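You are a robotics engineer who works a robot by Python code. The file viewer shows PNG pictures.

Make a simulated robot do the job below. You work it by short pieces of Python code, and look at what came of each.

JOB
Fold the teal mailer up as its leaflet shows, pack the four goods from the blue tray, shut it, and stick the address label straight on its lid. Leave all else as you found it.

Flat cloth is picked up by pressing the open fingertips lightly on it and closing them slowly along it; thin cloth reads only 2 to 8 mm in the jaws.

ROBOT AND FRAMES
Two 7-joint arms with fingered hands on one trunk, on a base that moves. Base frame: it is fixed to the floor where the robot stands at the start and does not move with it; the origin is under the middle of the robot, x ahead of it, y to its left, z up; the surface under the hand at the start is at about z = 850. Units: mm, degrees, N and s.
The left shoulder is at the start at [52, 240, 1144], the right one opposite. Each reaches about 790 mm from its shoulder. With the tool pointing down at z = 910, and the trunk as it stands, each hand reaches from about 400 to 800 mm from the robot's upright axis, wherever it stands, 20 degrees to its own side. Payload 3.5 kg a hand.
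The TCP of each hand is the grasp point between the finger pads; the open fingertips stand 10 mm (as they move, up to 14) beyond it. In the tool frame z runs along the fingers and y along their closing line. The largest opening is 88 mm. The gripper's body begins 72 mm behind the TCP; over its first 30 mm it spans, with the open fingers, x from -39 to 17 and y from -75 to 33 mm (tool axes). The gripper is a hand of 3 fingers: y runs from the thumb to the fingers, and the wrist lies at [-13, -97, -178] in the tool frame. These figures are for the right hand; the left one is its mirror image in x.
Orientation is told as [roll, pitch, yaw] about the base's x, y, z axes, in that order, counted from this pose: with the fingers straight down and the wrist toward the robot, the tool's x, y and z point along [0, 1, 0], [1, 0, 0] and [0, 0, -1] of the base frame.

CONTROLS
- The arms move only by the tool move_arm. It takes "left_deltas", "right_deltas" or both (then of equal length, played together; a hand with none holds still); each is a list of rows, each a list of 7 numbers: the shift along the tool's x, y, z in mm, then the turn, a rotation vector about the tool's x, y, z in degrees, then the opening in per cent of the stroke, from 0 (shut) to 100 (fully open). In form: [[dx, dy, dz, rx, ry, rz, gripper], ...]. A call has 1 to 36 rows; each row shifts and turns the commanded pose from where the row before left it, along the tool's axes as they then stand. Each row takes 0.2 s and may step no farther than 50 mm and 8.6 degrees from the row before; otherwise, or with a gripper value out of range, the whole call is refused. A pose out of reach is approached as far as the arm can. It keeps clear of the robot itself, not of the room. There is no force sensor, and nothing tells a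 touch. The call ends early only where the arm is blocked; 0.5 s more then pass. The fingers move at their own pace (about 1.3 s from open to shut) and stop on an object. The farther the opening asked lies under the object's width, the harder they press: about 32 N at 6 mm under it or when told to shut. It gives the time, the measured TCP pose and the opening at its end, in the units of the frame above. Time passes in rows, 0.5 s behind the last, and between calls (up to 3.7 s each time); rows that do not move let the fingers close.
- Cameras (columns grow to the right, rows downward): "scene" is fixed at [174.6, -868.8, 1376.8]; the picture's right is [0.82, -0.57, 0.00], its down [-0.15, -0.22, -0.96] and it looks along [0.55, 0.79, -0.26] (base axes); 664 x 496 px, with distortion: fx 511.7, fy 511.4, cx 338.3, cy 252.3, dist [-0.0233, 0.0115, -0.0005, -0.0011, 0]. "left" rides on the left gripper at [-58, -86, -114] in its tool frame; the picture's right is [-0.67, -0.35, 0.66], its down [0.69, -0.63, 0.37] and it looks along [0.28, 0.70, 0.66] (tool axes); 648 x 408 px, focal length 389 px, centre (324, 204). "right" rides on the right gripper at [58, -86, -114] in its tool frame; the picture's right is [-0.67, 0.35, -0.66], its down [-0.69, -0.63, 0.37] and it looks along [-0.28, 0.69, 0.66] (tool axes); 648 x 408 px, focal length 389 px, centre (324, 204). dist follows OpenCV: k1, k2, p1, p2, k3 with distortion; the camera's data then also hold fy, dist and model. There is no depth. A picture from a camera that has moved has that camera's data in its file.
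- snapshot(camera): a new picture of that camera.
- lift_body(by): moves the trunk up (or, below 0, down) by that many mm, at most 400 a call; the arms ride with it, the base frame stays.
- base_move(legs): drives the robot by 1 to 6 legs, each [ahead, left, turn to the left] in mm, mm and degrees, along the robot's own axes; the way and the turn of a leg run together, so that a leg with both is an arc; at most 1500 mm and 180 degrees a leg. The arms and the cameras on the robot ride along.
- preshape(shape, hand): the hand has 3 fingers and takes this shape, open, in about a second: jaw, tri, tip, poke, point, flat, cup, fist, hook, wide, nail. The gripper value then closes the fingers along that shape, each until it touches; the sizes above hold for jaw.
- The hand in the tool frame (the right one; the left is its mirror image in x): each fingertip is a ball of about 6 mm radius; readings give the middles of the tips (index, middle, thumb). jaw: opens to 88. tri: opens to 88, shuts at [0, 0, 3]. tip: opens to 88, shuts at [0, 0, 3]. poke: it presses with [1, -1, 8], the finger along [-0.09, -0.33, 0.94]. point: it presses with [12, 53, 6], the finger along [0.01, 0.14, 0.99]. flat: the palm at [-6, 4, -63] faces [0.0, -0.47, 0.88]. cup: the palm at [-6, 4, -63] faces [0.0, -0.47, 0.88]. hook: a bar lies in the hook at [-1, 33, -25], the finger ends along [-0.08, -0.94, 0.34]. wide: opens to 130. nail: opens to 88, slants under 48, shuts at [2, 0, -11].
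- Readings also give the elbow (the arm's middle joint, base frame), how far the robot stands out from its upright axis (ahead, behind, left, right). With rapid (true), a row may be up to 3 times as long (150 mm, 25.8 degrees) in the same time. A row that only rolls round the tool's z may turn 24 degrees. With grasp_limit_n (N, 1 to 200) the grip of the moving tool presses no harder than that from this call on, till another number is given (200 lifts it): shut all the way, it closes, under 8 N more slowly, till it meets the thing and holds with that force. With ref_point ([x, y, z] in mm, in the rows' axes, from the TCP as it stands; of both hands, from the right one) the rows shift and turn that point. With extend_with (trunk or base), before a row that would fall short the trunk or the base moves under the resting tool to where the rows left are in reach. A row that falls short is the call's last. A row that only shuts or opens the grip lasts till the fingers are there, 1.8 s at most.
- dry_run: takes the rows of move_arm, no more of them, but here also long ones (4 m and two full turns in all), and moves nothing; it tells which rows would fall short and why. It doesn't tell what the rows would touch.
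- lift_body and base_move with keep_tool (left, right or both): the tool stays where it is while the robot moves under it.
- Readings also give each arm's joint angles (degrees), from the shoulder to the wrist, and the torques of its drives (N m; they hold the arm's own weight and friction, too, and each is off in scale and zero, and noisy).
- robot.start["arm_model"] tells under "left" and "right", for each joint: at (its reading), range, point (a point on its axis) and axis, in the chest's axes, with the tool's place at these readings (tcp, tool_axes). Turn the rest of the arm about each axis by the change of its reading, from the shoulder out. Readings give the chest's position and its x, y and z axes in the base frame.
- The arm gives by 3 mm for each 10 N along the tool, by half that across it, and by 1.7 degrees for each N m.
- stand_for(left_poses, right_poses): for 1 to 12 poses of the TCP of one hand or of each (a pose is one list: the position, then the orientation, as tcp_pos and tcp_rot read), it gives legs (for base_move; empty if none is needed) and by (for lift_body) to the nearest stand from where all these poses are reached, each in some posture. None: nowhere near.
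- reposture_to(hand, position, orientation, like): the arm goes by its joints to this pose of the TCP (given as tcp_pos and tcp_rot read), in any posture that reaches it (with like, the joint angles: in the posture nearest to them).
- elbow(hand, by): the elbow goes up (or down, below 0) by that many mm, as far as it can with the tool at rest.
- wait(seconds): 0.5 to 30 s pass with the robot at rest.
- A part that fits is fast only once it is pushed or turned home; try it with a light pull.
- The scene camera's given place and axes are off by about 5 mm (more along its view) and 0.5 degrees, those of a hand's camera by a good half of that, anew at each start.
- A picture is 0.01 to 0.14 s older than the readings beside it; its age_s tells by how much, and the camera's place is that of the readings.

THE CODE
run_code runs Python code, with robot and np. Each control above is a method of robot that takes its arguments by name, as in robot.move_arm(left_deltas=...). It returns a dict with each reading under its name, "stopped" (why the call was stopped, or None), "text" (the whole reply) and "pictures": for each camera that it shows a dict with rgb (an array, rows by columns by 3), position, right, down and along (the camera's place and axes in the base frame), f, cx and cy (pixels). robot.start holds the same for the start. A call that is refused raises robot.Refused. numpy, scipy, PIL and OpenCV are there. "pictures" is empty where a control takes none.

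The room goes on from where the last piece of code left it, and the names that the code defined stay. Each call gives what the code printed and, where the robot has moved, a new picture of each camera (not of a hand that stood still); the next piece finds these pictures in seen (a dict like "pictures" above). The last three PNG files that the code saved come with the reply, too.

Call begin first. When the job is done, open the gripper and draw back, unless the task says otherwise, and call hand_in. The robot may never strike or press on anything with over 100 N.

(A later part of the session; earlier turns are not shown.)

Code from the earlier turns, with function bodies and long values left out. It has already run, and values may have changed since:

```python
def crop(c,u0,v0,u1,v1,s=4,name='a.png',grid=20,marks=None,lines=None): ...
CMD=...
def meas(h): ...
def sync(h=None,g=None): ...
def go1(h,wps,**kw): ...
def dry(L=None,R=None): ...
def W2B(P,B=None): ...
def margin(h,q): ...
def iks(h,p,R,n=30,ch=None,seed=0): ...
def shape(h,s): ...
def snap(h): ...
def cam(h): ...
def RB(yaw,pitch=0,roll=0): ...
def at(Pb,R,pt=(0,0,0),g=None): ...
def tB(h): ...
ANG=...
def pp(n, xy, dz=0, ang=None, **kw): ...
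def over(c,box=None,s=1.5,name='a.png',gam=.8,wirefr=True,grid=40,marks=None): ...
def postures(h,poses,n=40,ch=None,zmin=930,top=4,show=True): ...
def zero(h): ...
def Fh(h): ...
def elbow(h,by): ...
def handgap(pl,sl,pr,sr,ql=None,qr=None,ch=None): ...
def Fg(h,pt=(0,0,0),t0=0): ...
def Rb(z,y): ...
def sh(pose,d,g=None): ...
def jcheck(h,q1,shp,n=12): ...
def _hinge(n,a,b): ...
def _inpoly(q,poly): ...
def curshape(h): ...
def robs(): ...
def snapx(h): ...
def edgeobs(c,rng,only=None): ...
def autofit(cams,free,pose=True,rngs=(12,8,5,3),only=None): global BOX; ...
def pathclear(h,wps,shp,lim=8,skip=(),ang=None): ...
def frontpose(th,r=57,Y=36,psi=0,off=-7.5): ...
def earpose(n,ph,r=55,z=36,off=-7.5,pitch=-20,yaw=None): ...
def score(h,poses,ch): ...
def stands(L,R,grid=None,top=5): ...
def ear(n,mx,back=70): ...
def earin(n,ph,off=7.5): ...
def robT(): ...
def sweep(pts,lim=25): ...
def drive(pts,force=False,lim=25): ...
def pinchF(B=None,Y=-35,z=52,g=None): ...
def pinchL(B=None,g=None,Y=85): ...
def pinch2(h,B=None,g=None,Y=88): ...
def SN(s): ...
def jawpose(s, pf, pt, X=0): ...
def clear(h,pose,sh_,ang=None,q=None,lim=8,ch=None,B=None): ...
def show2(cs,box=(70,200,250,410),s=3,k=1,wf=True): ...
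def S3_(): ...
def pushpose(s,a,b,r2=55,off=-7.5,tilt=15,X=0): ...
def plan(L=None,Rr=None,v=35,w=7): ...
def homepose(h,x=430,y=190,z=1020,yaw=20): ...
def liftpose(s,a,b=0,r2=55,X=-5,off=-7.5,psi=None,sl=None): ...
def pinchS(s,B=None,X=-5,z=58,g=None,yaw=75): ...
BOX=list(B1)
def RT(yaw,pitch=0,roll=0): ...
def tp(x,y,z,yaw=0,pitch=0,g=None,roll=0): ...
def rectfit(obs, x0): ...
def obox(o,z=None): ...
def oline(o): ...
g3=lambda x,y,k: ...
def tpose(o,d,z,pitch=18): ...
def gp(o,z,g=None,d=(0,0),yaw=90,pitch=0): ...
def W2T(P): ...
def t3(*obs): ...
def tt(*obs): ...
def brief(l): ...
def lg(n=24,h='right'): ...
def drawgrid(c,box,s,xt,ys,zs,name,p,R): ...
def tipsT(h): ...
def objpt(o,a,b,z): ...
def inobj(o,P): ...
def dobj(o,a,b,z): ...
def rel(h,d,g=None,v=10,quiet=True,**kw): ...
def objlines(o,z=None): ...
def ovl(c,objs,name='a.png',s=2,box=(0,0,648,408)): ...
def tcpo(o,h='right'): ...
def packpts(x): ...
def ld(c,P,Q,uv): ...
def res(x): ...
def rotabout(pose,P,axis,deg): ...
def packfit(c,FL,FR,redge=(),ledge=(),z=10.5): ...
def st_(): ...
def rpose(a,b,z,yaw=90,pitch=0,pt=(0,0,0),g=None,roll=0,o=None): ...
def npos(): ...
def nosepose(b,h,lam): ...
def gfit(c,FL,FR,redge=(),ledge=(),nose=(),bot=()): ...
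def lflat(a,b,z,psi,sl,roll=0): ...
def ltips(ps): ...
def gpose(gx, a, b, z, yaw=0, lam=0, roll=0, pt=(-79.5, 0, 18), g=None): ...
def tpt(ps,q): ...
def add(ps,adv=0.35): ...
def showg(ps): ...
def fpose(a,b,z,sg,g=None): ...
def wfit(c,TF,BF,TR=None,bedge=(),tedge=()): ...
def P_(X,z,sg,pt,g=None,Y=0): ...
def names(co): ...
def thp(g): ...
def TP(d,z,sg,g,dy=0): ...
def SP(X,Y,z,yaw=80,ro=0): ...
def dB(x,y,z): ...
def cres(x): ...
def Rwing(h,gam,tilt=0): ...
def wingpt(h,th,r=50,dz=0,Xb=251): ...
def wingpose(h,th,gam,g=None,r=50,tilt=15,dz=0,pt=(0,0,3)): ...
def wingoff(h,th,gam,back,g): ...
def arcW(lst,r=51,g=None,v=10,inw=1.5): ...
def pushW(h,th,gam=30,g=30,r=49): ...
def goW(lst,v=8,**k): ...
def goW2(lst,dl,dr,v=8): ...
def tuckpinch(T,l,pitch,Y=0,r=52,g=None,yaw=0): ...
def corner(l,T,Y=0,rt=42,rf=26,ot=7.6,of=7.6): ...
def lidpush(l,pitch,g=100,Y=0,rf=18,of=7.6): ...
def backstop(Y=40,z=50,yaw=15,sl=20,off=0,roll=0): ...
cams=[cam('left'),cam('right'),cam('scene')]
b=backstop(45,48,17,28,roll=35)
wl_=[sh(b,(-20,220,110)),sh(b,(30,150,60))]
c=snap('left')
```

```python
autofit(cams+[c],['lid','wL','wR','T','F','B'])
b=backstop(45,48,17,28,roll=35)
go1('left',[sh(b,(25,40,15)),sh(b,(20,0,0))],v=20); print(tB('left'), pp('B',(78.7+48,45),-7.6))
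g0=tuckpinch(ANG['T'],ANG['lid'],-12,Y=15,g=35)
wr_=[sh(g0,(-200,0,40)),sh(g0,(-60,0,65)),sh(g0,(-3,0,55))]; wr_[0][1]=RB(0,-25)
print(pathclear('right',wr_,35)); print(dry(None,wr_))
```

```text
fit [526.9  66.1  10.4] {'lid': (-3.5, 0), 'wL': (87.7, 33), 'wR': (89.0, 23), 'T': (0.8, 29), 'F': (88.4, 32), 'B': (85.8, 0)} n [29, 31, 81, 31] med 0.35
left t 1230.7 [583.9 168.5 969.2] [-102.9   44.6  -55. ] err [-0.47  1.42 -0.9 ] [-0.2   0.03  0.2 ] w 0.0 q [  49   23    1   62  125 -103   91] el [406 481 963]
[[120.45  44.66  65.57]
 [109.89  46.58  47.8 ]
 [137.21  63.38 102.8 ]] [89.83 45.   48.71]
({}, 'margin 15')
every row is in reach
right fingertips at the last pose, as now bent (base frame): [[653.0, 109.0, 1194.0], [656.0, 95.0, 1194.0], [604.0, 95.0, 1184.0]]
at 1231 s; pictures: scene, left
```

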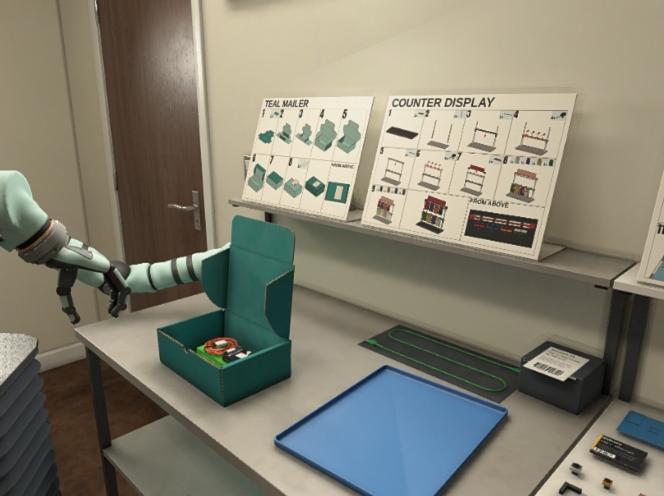

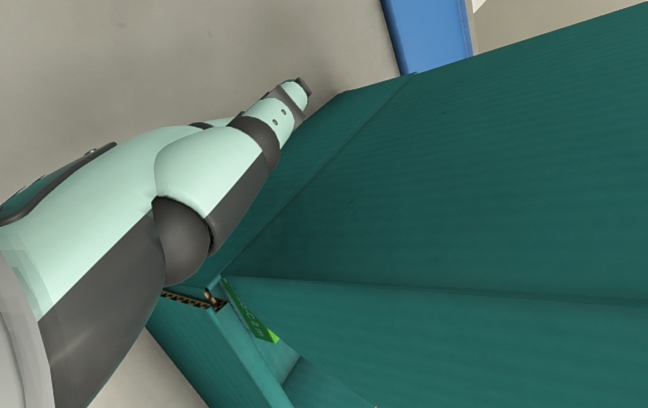

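```python
go1('left',[sh(b,(1,0,0))],v=8,quiet=True); print(tB('left'))
go1('right',wr_,v=30); print(tB('right'), pp('T',(382,15),0))
cl_,cr_,cs_=snap('left'),snap('right'),snap('scene')
over(cl_,None,1.2,'a.png'); over(cr_,None,1.2,'b.png')
```

```text
[[100.24  44.37  65.99]
 [ 90.36  45.73  47.17]
 [116.95  63.08 103.25]]
right t 1235.9 [ 628.8  100.9 1192.2] [  0.1 -12.1  10.3] err [-1.34  0.62  1.35] [ 0.11 -0.08 -0.1 ] w 38.4 q [104  18 -39  50  84 -85  38] el [ 254  -18 1215]
[[132.81  21.   344.57]
 [133.03   7.2  344.39]
 [ 81.09  15.8  334.4 ]] [113.72  15.   302.57]
at 1236 s; pictures: scene, right, left, a.png, b.png
```

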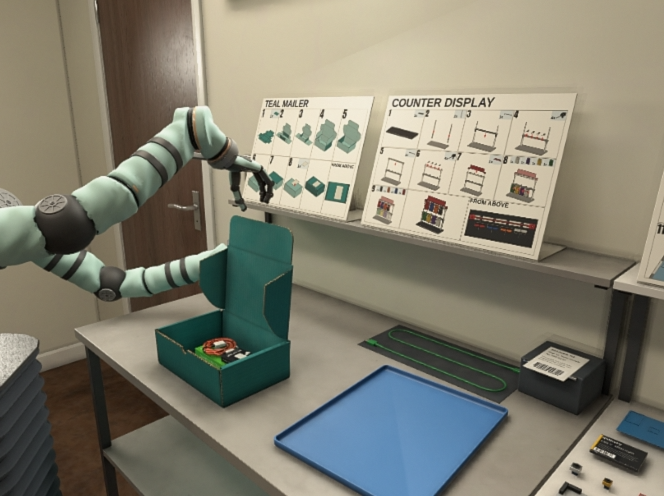

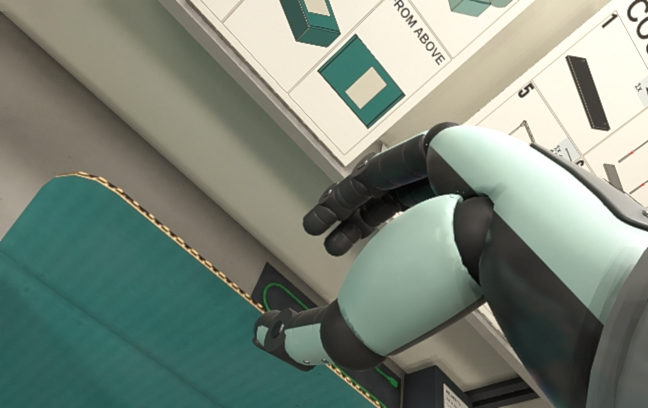

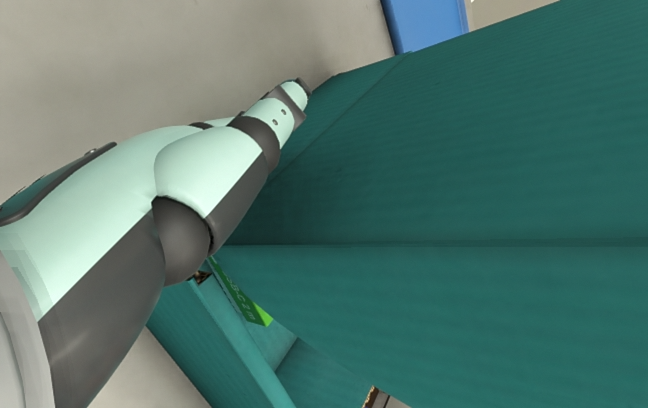

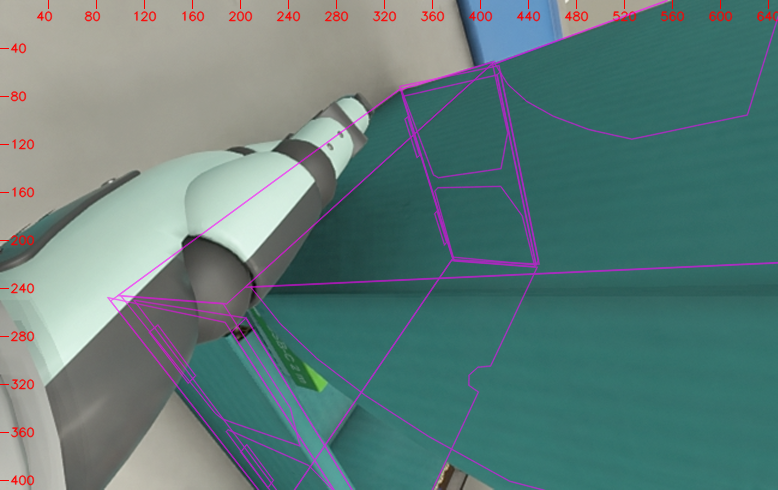

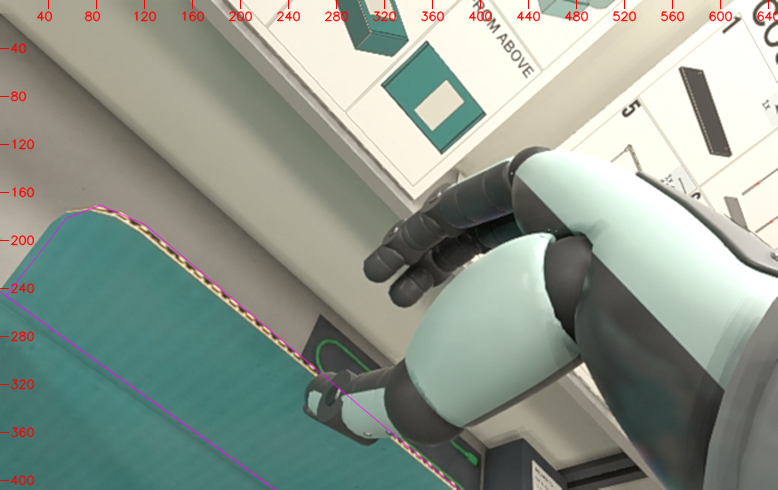

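```python
LF1=cr_
autofit([cl_,cr_,cs_],['lid','T','B','F']); print(tB('left'))
g0=tuckpinch(ANG['T'],ANG['lid'],-12,Y=15,g=35)
go1('right',[sh(g0,(0,0,35)),g0],v=12); print(tB('right'),pp('T',(362.2,15),0))
zero('right')
go1('right',[[None,None,12]],grasp_limit_n=12,quiet=True); go1('right',[[None,None,0]],grasp_limit_n=12)
print(tB('right'))
```

```text
fit [524.3  65.6  11.3] {'lid': (7.4, 0), 'T': (-4.2, 35), 'B': (78.6, 0), 'F': (86.9, 15)} n [5, 13, 80] med 0.35
[[104.28  43.11  66.67]
 [ 93.13  44.48  48.9 ]
 [121.35  61.54 103.9 ]]
right t 1237.5 [ 628.7  101.7 1134.6] [  0.1 -11.8  11.2] err [-2.07 -0.42 -0.8 ] [ 0.06  0.22 -0.08] w 29.8 q [ 97  19 -40  58  80 -82  39] el [ 251  -32 1174]
[[131.21  19.57 285.07]
 [131.57   5.46 286.15]
 [ 88.69  14.13 279.24]] [112.17  15.   282.47]
right t 1240.2 [ 628.3  101.4 1135. ] [  0.1 -11.8  11.2] err [-2.47 -0.72 -0.4 ] [ 0.06  0.22 -0.08] w 0.4 q [ 97  19 -40  58  80 -82  39] el [ 254  -37 1176]
[[113.95  19.58 283.29]
 [114.42   4.58 282.85]
 [103.89  15.49 282.51]]
at 1240 s; pictures: scene, right
```

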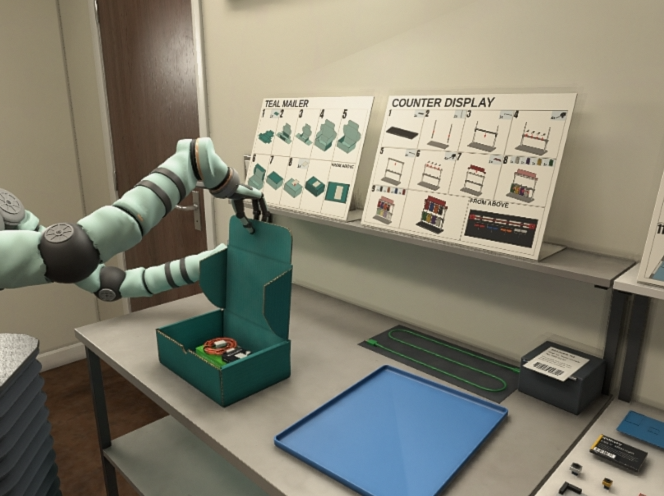

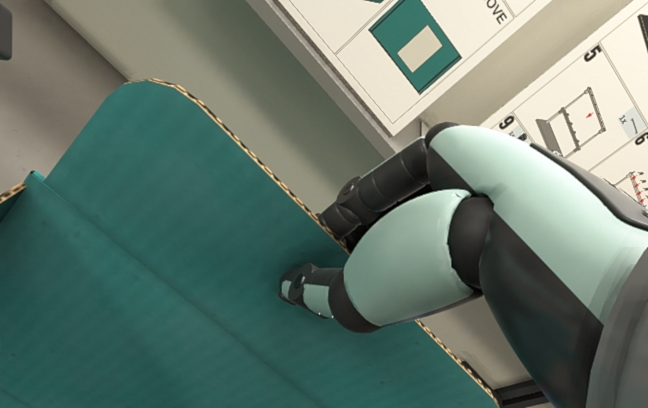

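```python
ANG['B']=85; ANG['lid']=0; ANG['T']=0
cl_,cr_,cs_=snap('left'),snap('right'),snap('scene')
autofit([cl_,cr_,cs_],['lid','T','F']); print(tB('left'),tB('right'))
over(cs_,(140,200,320,420),4,'a.png'); crop(cs_,140,200,320,420,4,'b.png'); over(cl_,None,1.5,'c.png')
```

```text
fit [526.6  66.8  10.4] {'lid': (-0.7, 0), 'T': (-1.1, 36), 'F': (86.4, 14)} n [5, 14, 79] med 0.31
[[101.05  43.78  66.69]
 [ 89.9   44.99  48.92]
 [117.8   62.44 103.95]] [[111.13  20.63 283.29]
 [111.84   5.64 282.85]
 [101.13  16.38 282.51]]
at 1240 s; pictures: a.png, b.png, c.png
```

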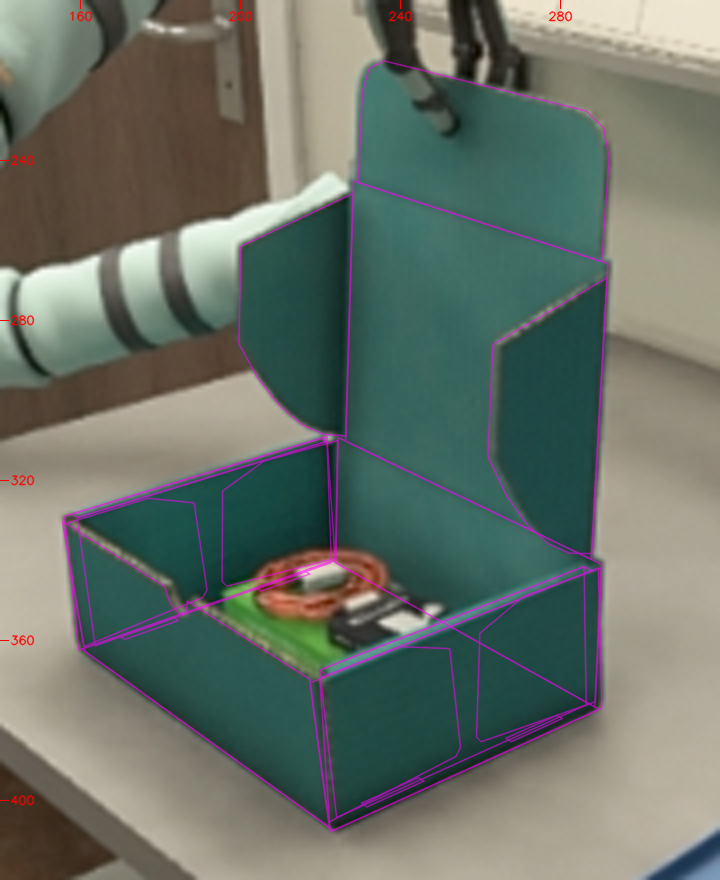

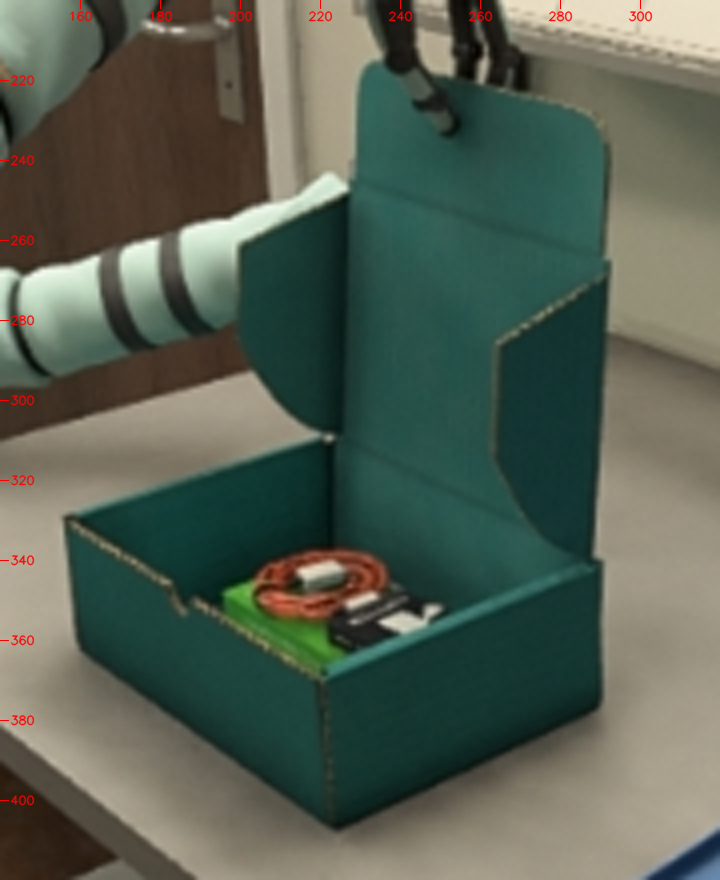

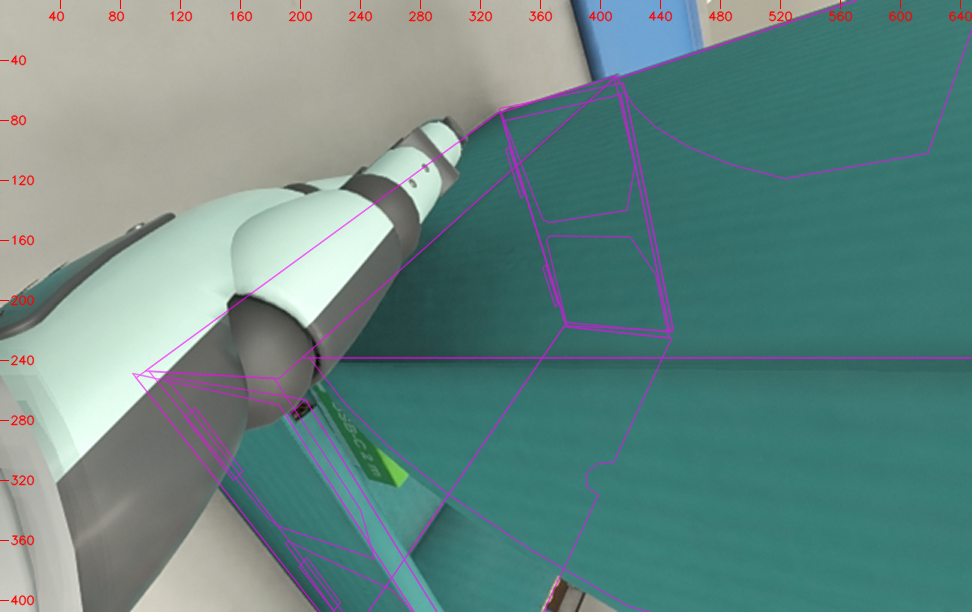

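```python
go1('left',[sh(CMD['left'],(4,0,0)),sh(CMD['left'],(5,0,16)),sh(CMD['left'],(1.8,0,16))],v=8,quiet=True); print(tB('left'))
def arcT(lst,dz=-2,v=9,g=None):
    go1('right',[sh(tuckpinch(T,l,p,Y=15,r=52),(0,0,dz),g) for T,l,p in lst],v=v,w=4)
arcT([(8,0,-17),(16,0,-22),(25,1,-28),(35,2,-34),(45,4,-40)])
print(tB('right'),tB('left'),Fh('right'))
ANG['T']=42; ANG['lid']=4
cl_,cr_,cs_=snap('left'),snap('right'),snap('scene')
autofit([cl_,cr_,cs_],['lid','T'])
over(cs_,(140,200,320,420),3,'a.png'); over(cr_,None,1.2,'b.png')
```

```text
[[101.48  42.28  82.29]
 [ 90.34  43.49  64.52]
 [118.24  60.94 119.55]]
right t 1244.7 [ 566.9   89.3 1127.2] [  0.3 -40.5  10.3] err [-6.32 -1.25  6.92] [ 0.31 -0.45  0.12] w 0.9 q [ 71  31 -37 101  47 -64  54] el [ 184 -119 1063]
[[ 51.15  20.12 278.76]
 [ 51.09   6.01 279.28]
 [ 41.08  15.11 274.07]] [[101.65  42.13  83.23]
 [ 90.54  43.3   65.43]
 [118.29  60.87 120.5 ]] [-5.42 -1.39 11.31]
fit [528.2  66.4  10.5] {'lid': (14.5, 0), 'T': (9.6, 33)} n [4, 14, 73] med 0.41
at 1245 s; pictures: scene, right, left, a.png, b.png
```

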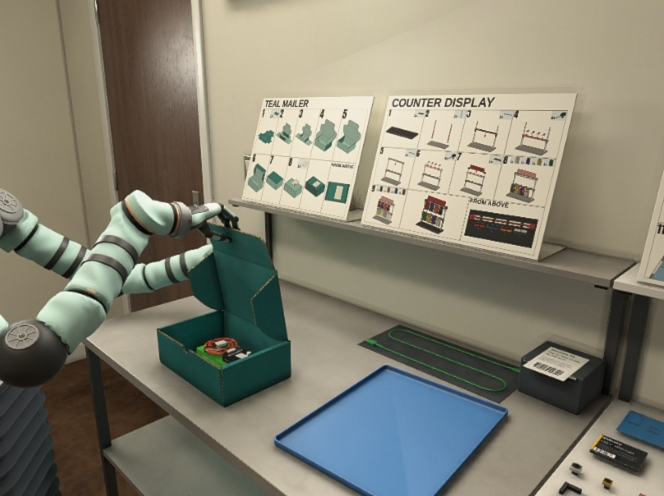

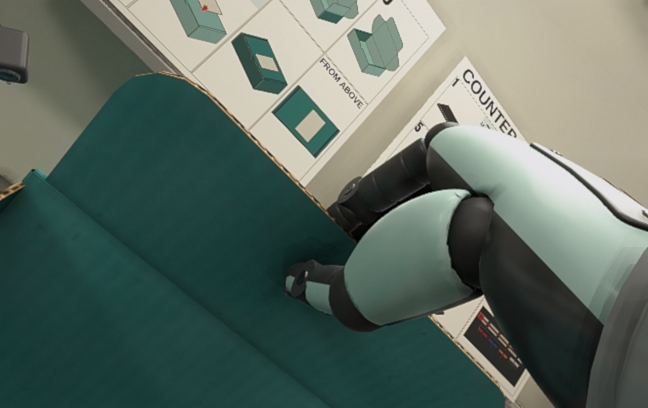

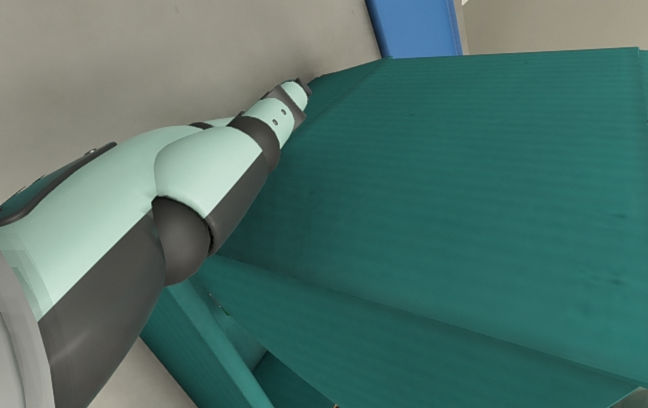

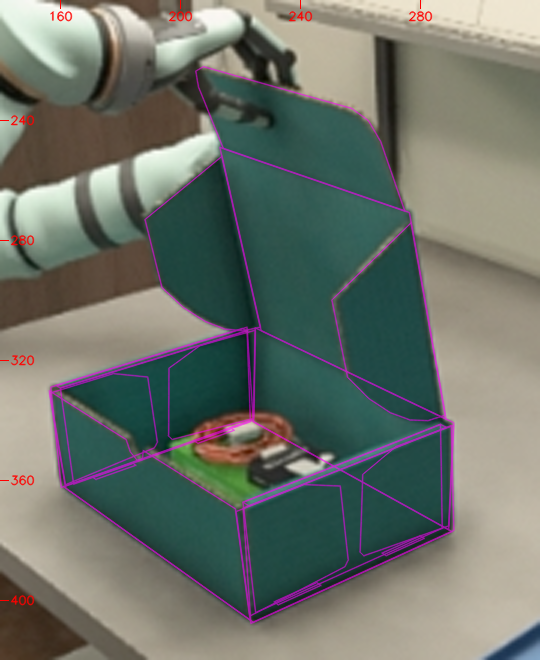

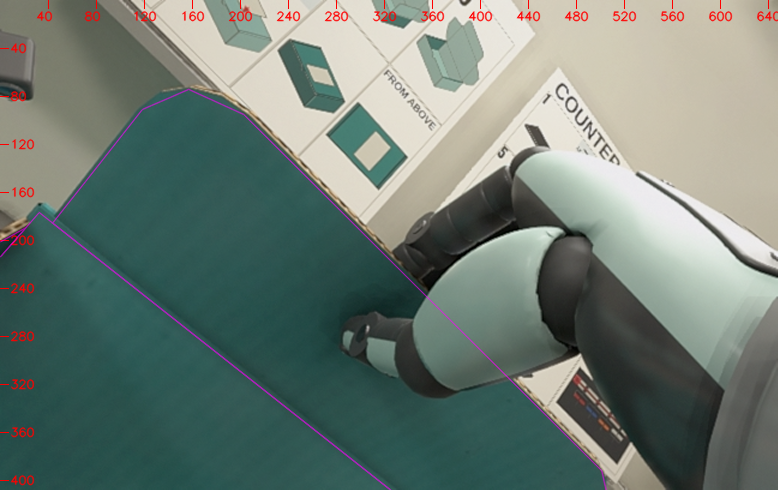

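```python
go1('right',[[None,None,0]],grasp_limit_n=28,quiet=True)
arcT([(45,4,-48),(47,4,-56)])
print(tB('right'),Fh('right'))
def fitT(T=None,l=None,show=True,free=['lid','T']):
    global cl_,cr_,cs_
    if T is not None: ANG['T']=T
    if l is not None: ANG['lid']=l
    cl_,cr_,cs_=snap('left'),snap('right'),snap('scene')
    autofit([cl_,cr_,cs_],free)
    if show: over(cs_,(130,200,320,420),3,'a.png'); over(cr_,None,1.2,'b.png')
fitT(25,10)
```

```text
right t 1246.9 [ 568.7   88.2 1122.6] [  0.3 -56.   10. ] err [-4.26 -1.77  4.22] [ 0.17  0.03 -0.23] w 0.2 q [ 60  26 -33 105  23 -47  53] el [ 166 -100 1002]
[[ 50.2   18.59 275.88]
 [ 50.     4.7  275.45]
 [ 42.99  13.64 269.5 ]] [2.6  0.27 4.41]
fit [528.9  65.4  10.6] {'lid': (10.9, 0), 'T': (27.0, 31)} n [5, 14, 70] med 0.24
at 1247 s; pictures: scene, right, a.png, b.png
```

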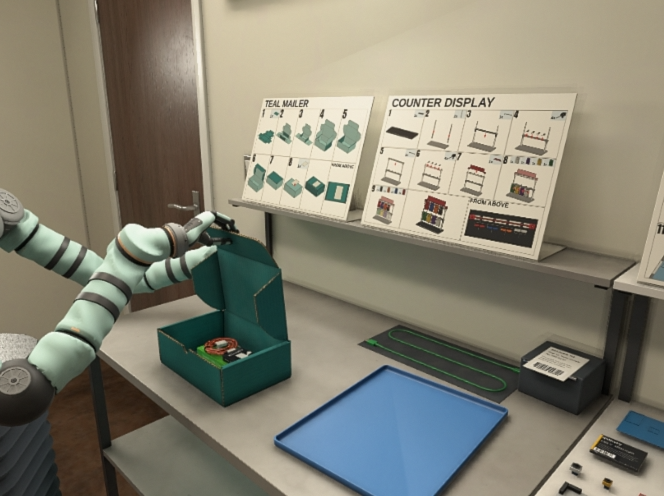

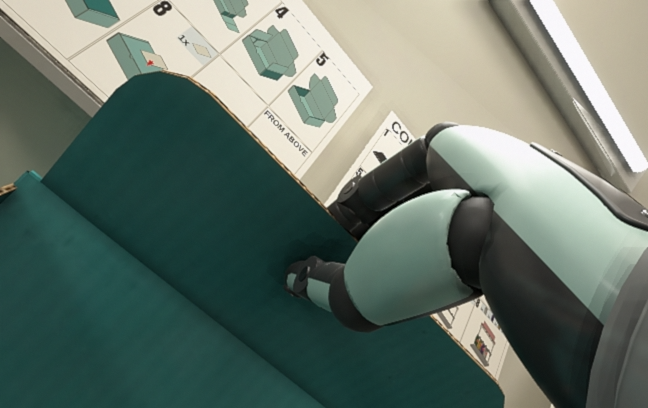

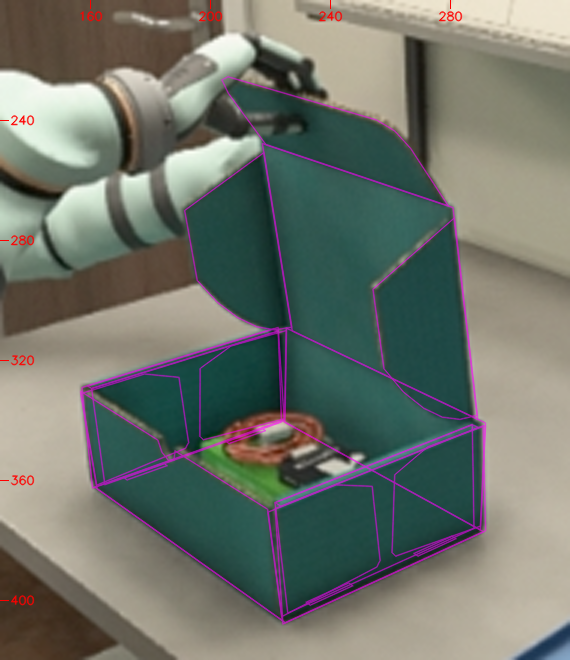

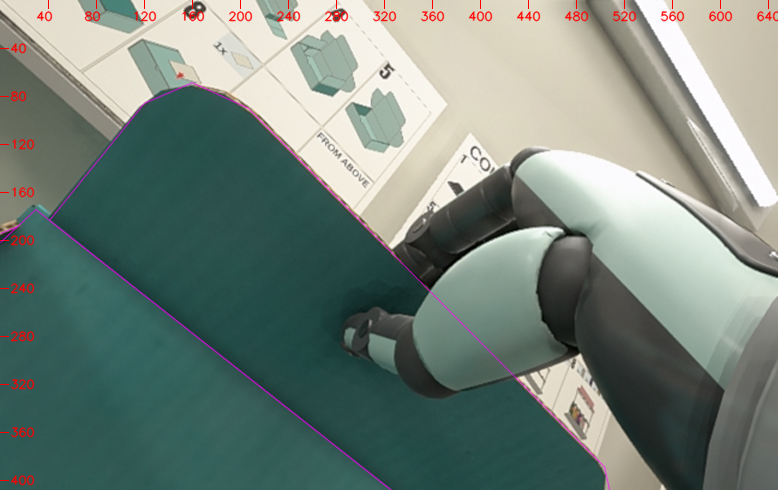

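```python
arcT([(55,5,-58),(63,6,-60)],dz=-3)
go1('right',[[None,None,0]],grasp_limit_n=14,quiet=True)
arcT([(71,7,-63),(78,8,-66)],dz=-2)
print(tB('right'),Fh('right'),tB('left'))
fitT(72,8)
```

```text
right t 1248.2 [ 552.7   86.7 1110.1] [ -0.5 -60.4  11.3] err [-6.35  0.45  6.22] [-0.17 -0.44  0.32] w 0.6 q [ 54  26 -32 108  15 -41  52] el [ 142 -101  976]
right t 1249.8 [ 544.4   83.9 1096.3] [ -0.3 -66.4  10.8] err [-4.69 -0.5   6.55] [-0.04 -0.42 -0.02] w 0.0 q [ 46  22 -30 108   4 -31  50] el [122 -80 942]
[[ 22.52  16.37 248.74]
 [ 21.93   5.47 248.91]
 [ 18.05  14.66 240.  ]] [15.09  1.47  8.98] [[100.81  44.12  83.43]
 [ 88.63  46.14  67.28]
 [117.51  62.81 120.7 ]]
fit [529.2  65.   10.8] {'lid': (12.3, 0), 'T': (69.0, 31)} n [4, 15, 69] med 0.32
at 1250 s; pictures: scene, right, a.png, b.png
```

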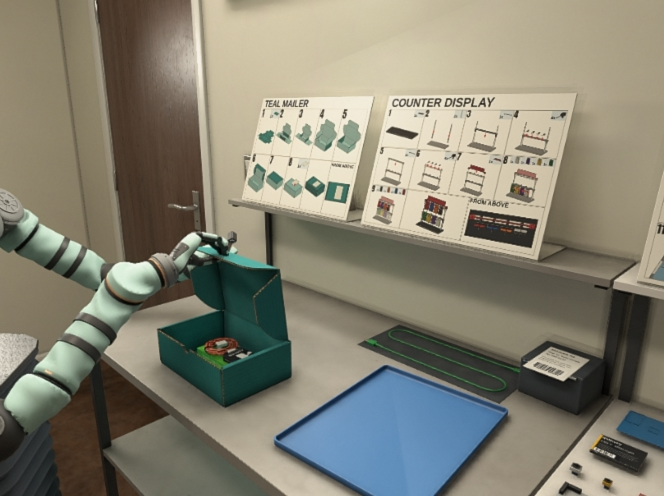

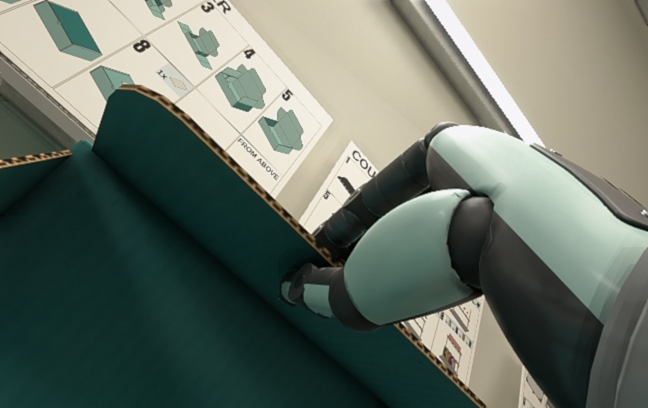

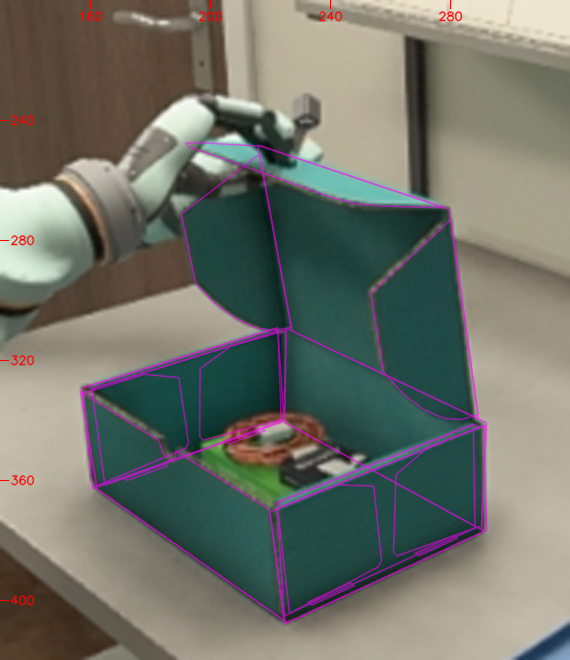

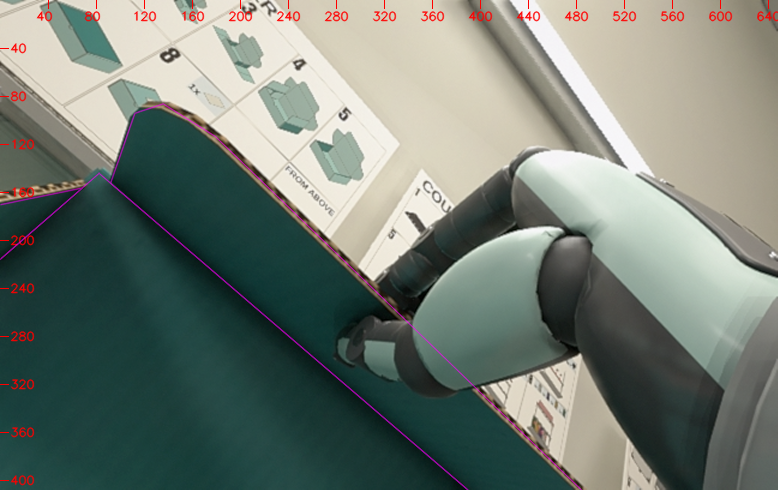

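```python
print('Fg',Fg('right'))
def pushT(T,l,p,g=30,r=50,Y=13,dz=0): return sh(at(pp('T',(310.2+r,Y),-7.4,T=T,lid=l),RB(0,p),(-2,6+0.43*g,3),g),(0,0,dz),g)
elbow('right',30)
go1('right',[pushT(76,9,-64,12,dz=-2),pushT(76,9,-62,22,dz=-2),pushT(78,9,-60,32,dz=-2)],v=6,w=3)
print(tB('right'),Fg('right'))
go1('right',[pushT(86,9,-60,36,dz=-2),pushT(93,9,-60,40,dz=-2)],v=6,w=3)
print(tB('right'),Fg('right'),tB('left'))
fitT(88,11)
```

```text
Fg [-2.44  1.73  5.65]
right t 1250.7 [ 543.9   84.5 1094.3] [  0.  -66.4  10.6] err [-5.19  0.1   4.55] [ 0.07 -0.39  0.05] w 0.0 q [ 51  30 -38 108  -8 -33  71] el [ 120 -114  975]
right t 1251.8 [ 536.    80.8 1082.8] [ -0.4 -60.3  11.4] err [-3.94 -1.49  3.9 ] [-0.14 -0.33  0.23] w 23.4 q [ 54  35 -42 111   3 -39  70] el [ 122 -134  993]
[[ 20.11  14.57 247.54]
 [ 21.47   4.07 246.25]
 [  2.39  14.59 215.86]] [-1.6   0.76  3.32]
right t 1253.1 [ 532.5   79.6 1067.1] [ -0.5 -60.2  11.5] err [-3.74 -1.98  4.21] [-0.21 -0.24  0.25] w 37.7 q [ 51  34 -41 111   0 -37  70] el [ 112 -130  982]
[[ 20.31  20.31 237.54]
 [ 20.7    5.   236.96]
 [ -4.35  13.72 195.47]] [-1.55  0.45  5.26] [[100.29  43.75  83.27]
 [ 88.87  45.03  66.18]
 [117.12  62.44 120.49]]
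fit [529.2  64.4  10.9] {'lid': (13.9, 0), 'T': (82.2, 33)} n [4, 18, 64] med 0.32
at 1253 s; pictures: scene, right, a.png, b.png
```

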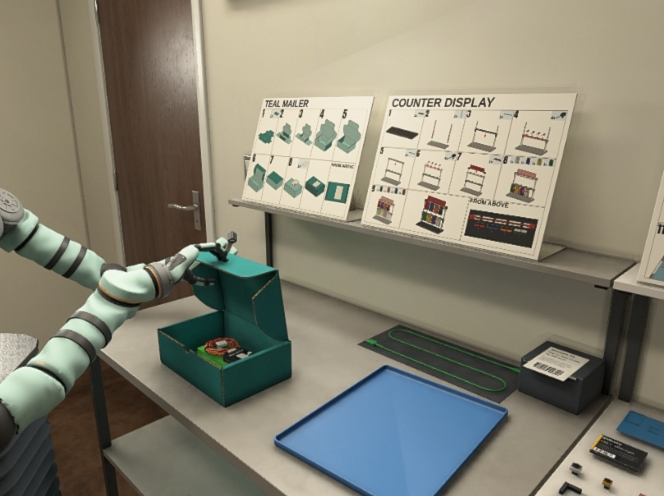

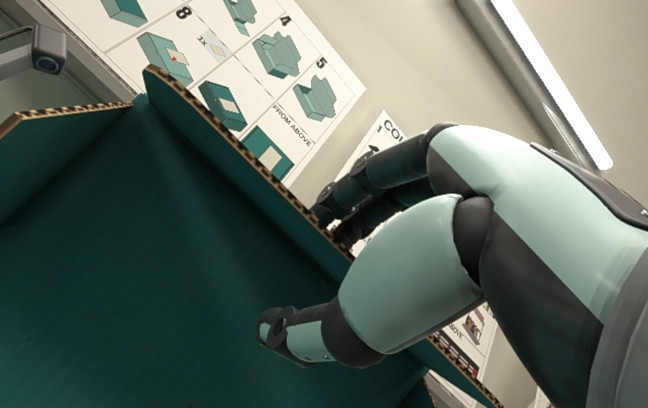

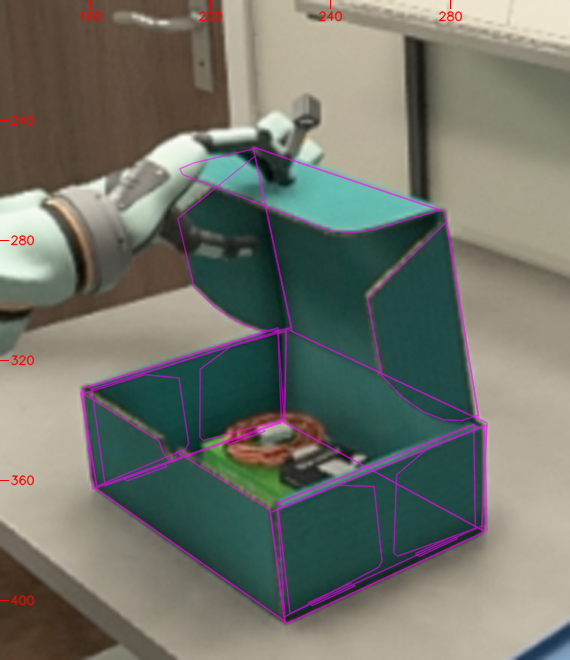

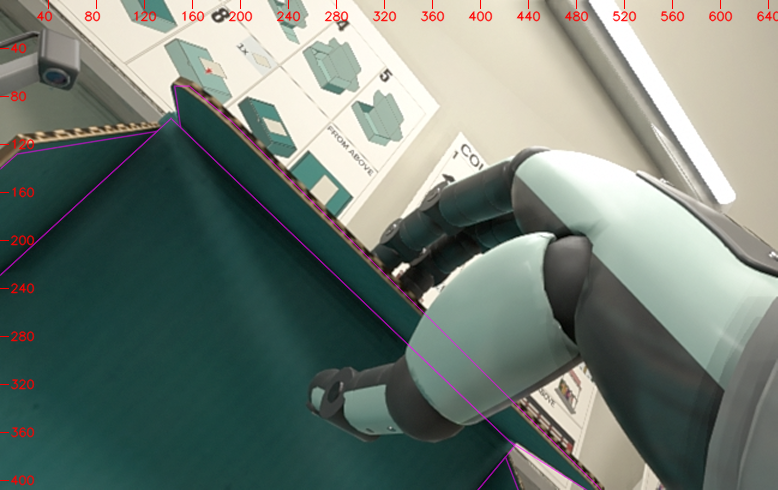

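```python
go1('right',[sh(CMD['right'],(1.5,0,-9),44)],v=5,quiet=True)
fitT(92,14,show=False); print(tB('right'),Fg('right'))
go1('right',[pushT(88,9,-60,44),pushT(75,7,-56,44),pushT(62,4,-50,50),pushT(48,2,-45,60),pushT(36,0,-40,66,r=54)],v=8,w=3)
print(tB('right'))
fitT(52,2)
```

```text
fit [529.   64.8  10.8] {'lid': (13.1, 0), 'T': (100.3, 36)} n [5, 20, 65] med 0.32
[[ 20.54  20.83 225.46]
 [ 22.12   6.34 227.2 ]
 [ -2.72  15.22 186.04]] [-2.68  0.4   5.43]
right t 1257.3 [ 572.6   88.4 1113.6] [ -0.1 -40.3  11. ] err [-1.8  -0.41  1.28] [-0.02 -0.31  0.1 ] w 58.0 q [ 79  40 -52 101  43 -53  67] el [ 178 -146 1114]
[[ 75.41  19.41 283.77]
 [ 76.2    6.22 284.44]
 [ 22.7   15.36 238.8 ]]
fit [529.3  64.3  10.8] {'lid': (5.0, 0), 'T': (51.9, 4)} n [4, 2, 54] med 0.36
at 1257 s; pictures: scene, right, a.png, b.png
```

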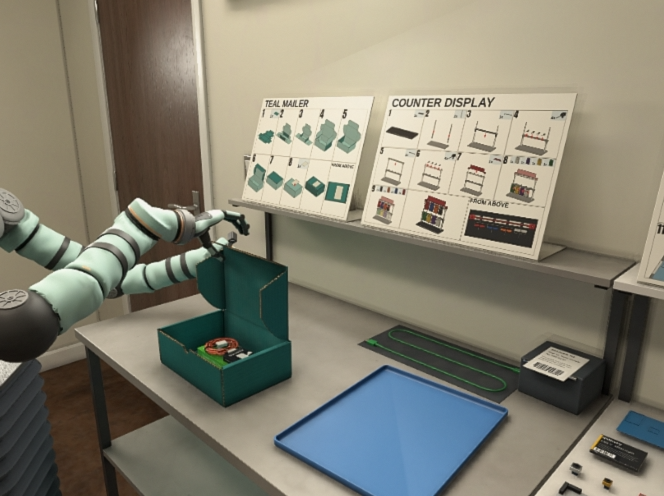

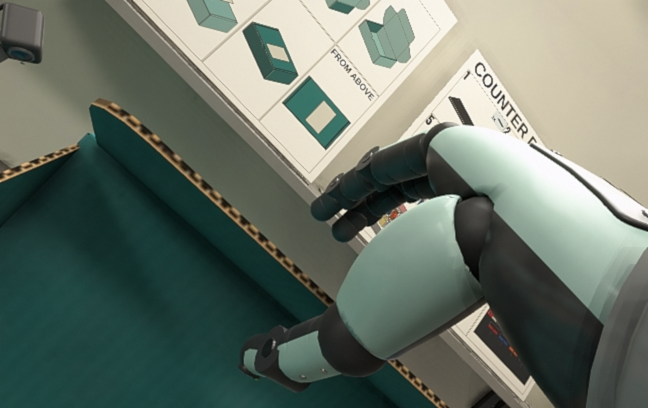

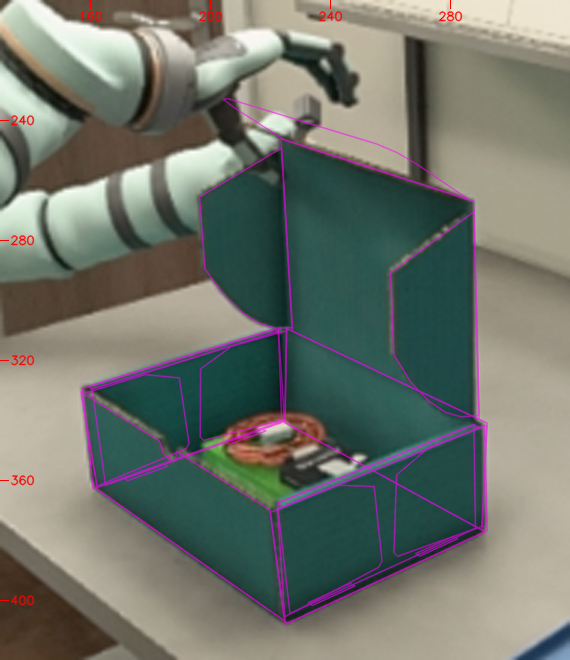

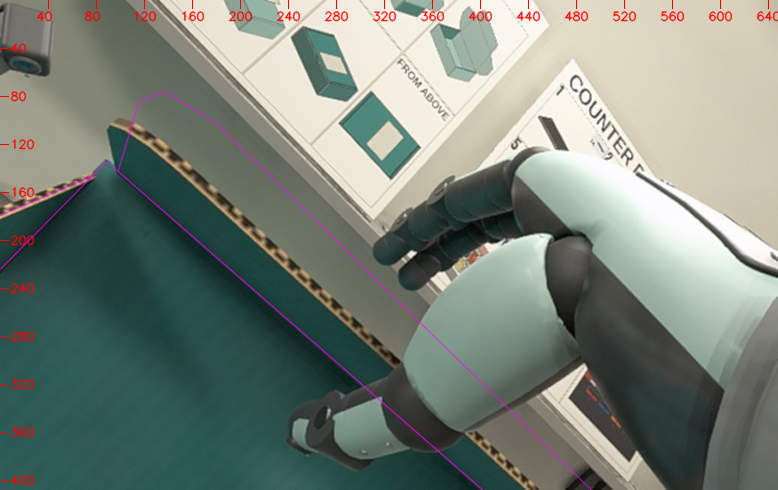

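```python
ANG['T']=66; autofit([cl_,cr_,cs_],['lid','T'])
go1('right',[sh(CMD['right'],(-25,0,2),80),sh(CMD['right'],(-50,0,30),100)],v=12,quiet=True)
fitT(free=['lid','T','wL','wR'])
print(tB('right'),pp('T',(382,0),0),pp('T',(310.2,0),0))
```

```text
fit [529.   64.3  10.9] {'lid': (3.9, 0), 'T': (64.9, 13)} n [3, 15, 49] med 0.32
fit [529.   64.5  10.5] {'lid': (4.2, 0), 'T': (64.2, 15), 'wL': (86.9, 18), 'wR': (86.0, 9)} n [5, 18, 51] med 0.22
[[ 35.2   21.09 322.31]
 [ 35.74   5.19 322.91]
 [-41.95  14.86 258.57]] [ 23.36   0.   264.74] [ 87.56   0.   232.59]
at 1259 s; pictures: scene, right, a.png, b.png
```

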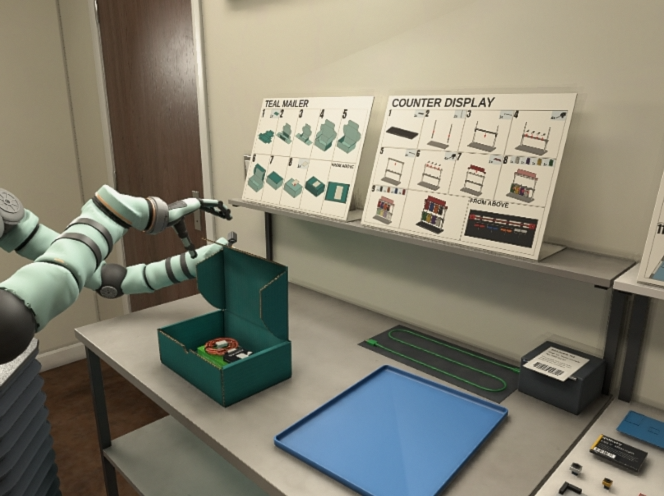

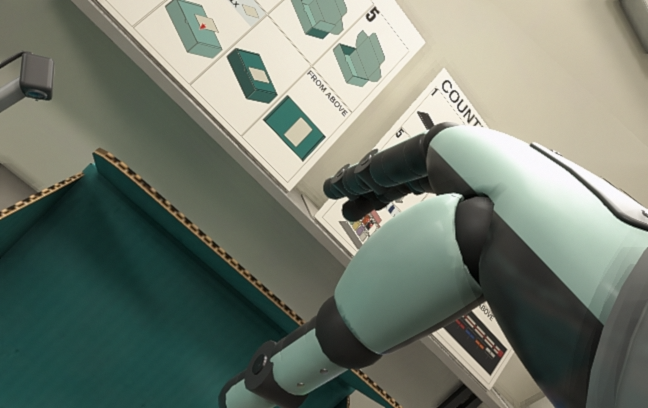

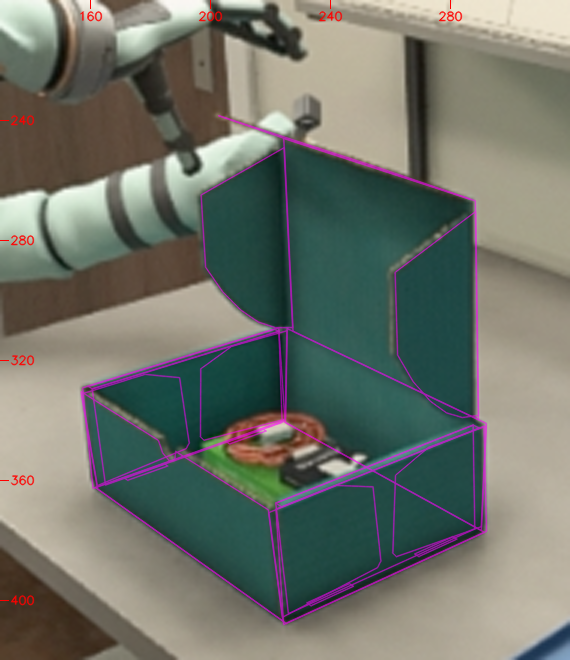

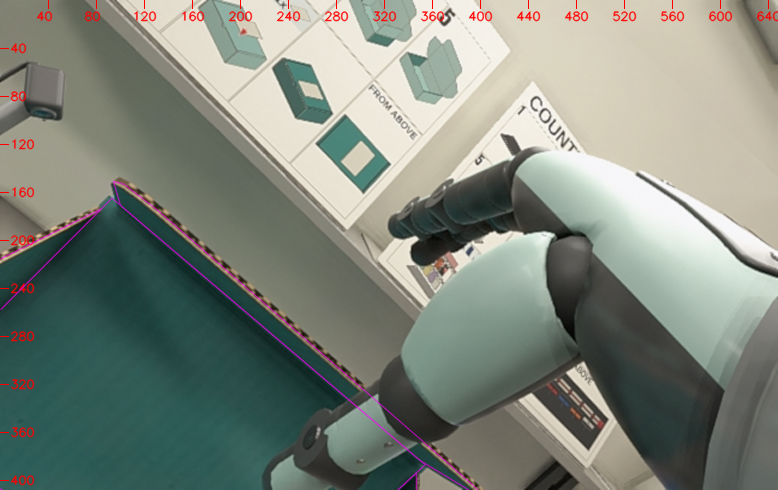

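```python
def angs(**k): a=dict(ANG); a.update(k); return a
YA=22
def lidpush(l,pitch,g=100,Y=None,rf=18,of=7.6): return at(pp('lid',(310.2-rf,YA if Y is None else Y),-of,lid=l),RB(0,pitch),(-2,6.5+0.435*g,2.5),g)
for l,p,g,rf,of in [(4,8,100,14,16),(4,8,100,14,9),(4,0,100,14,10),(20,3,100,16,8),(35,0,100,18,7.6),(50,0,100,20,7.6),(60,0,100,22,7.6),(60,-8,100,22,7.6),(60,0,80,22,7.6)]:
    w=lidpush(l,p,g,rf=rf,of=of); print(l,p,g,clear('right',w,g,ang=angs(lid=l),lim=14), handgap(CMD['left'],'flat',w,g))
pre=[sh(lidpush(4,6,rf=14,of=20),(-10,0,70)),lidpush(4,6,rf=14,of=16)]
print(pathclear('right',pre,100)); print(dry(None,pre))
```

```text
4 8 100 ['thumb-T -9', 'index-lid 5', 'index-T 5', 'middle-lid 9', 'middle-T 13'] (85, 'thumb', 'index')
4 8 100 ['thumb-T -3', 'index-lid -2', 'index-T -2', 'middle-lid 2', 'middle-T 7'] (87, 'thumb', 'index')
4 0 100 ['thumb-T -4', 'index-lid -3', 'index-T -3', 'middle-lid 3', 'middle-T 6'] (86, 'thumb', 'index')
20 3 100 ['thumb-T -2', 'index-lid -0', 'index-T 0', 'middle-lid 0', 'middle-T 8'] (99, 'thumb', 'index')
35 0 100 ['thumb-T 2', 'index-lid -0', 'index-T 3', 'middle-lid -0', 'middle-T 11'] (113, 'thumb', 'index')
50 0 100 ['thumb-T 13', 'index-lid -0', 'index-T 8', 'middle-lid -0'] (127, 'thumb', 'index')
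60 0 100 ['index-lid 0', 'index-T 11', 'middle-lid -0'] (131, 'index', 'index')
60 -8 100 ['index-lid -0', 'index-T 9', 'middle-lid -0'] (131, 'index', 'index')
60 0 80 ['index-lid -0', 'index-T 13', 'middle-lid -0'] (131, 'index', 'index')
({'thumb-T': (-8.0, 0.9), 'index-lid': (5.0, 0.9), 'index-T': (5.0, 0.9)}, 'margin 33')
every row is in reach
right fingertips at the last pose, as now bent (base frame): [[624.0, 111.0, 1069.0], [627.0, 96.0, 1068.0], [526.0, 88.0, 1081.0]]
at 1259 s; pictures: scene
```

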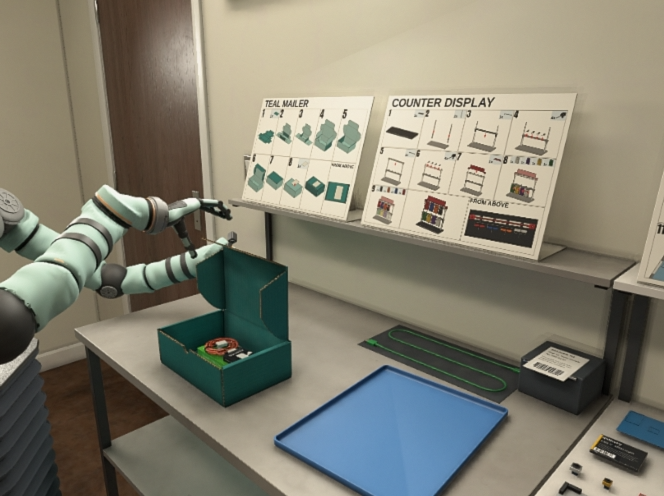

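```python
for l,p,rf,of in [(4,10,9,10),(12,8,10,9),(20,6,12,8.5),(30,4,15,8)]:
    print(l,clear('right',lidpush(l,p,rf=rf,of=of),100,ang=angs(lid=l),lim=10))
pre=[sh(lidpush(4,10,rf=9,of=12),(-10,0,65)),sh(lidpush(4,10,rf=9,of=12),(0,0,25))]
go1('right',pre,v=25); sync('right'); print(tB('right'), pp('lid',(310.2,YA),0))
go1('right',[lidpush(4,10,rf=9,of=12)],v=8,quiet=True); print(tB('right'))
go1('right',[lidpush(12,8,rf=11,of=9),lidpush(21,6,rf=14,of=8.5),lidpush(30,4,rf=17,of=8)],v=8,w=3)
print(tB('right'),tB('left'))
fitT(66,29)
```

```text
4 ['thumb-T -1', 'index-lid 0', 'index-T 0', 'middle-lid 3', 'middle-T 6']
12 ['thumb-T 1', 'index-lid 0', 'index-T 0', 'middle-lid 1', 'middle-T 6']
20 ['thumb-T 2', 'index-lid 0', 'index-T 1', 'middle-lid 1', 'middle-T 7']
30 ['thumb-T 4', 'index-lid -0', 'index-T 3', 'middle-lid 0', 'middle-T 9']
right t 1262.0 [ 572.    96.2 1111.1] [ 0.  10.  10.5] err [-2.98 -1.21  1.58] [ 0.   -0.   -0.03] w 87.9 q [108  23 -63  52 112 -95  45] el [ 249  -28 1228]
[[ 96.55  28.82 250.01]
 [ 97.27  12.92 250.08]
 [ -1.77  23.28 268.87]] [ 87.56  22.   232.59]
[[101.92  30.88 222.81]
 [102.63  14.98 222.88]
 [  3.6   25.33 241.67]]
right t 1265.8 [ 510.6   84.7 1062. ] [ 0.   3.7 10.8] err [ 0.49 -0.65 -0.15] [ 0.06 -0.29  0.27] w 85.9 q [ 98  40 -66  88 102 -84  59] el [ 201 -118 1200]
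[[ 34.98  29.   206.3 ]
 [ 36.19  13.4  205.22]
 [-66.02  22.73 215.34]] [[100.33  44.45  82.19]
 [ 88.9   45.77  65.1 ]
 [117.13  63.04 119.47]]
fit [516.2  61.3  12.3] {'lid': (23.9, 0), 'T': (55.9, 31)} n [6, 17, 66] med 0.37
at 1266 s; pictures: scene, right, a.png, b.png
```

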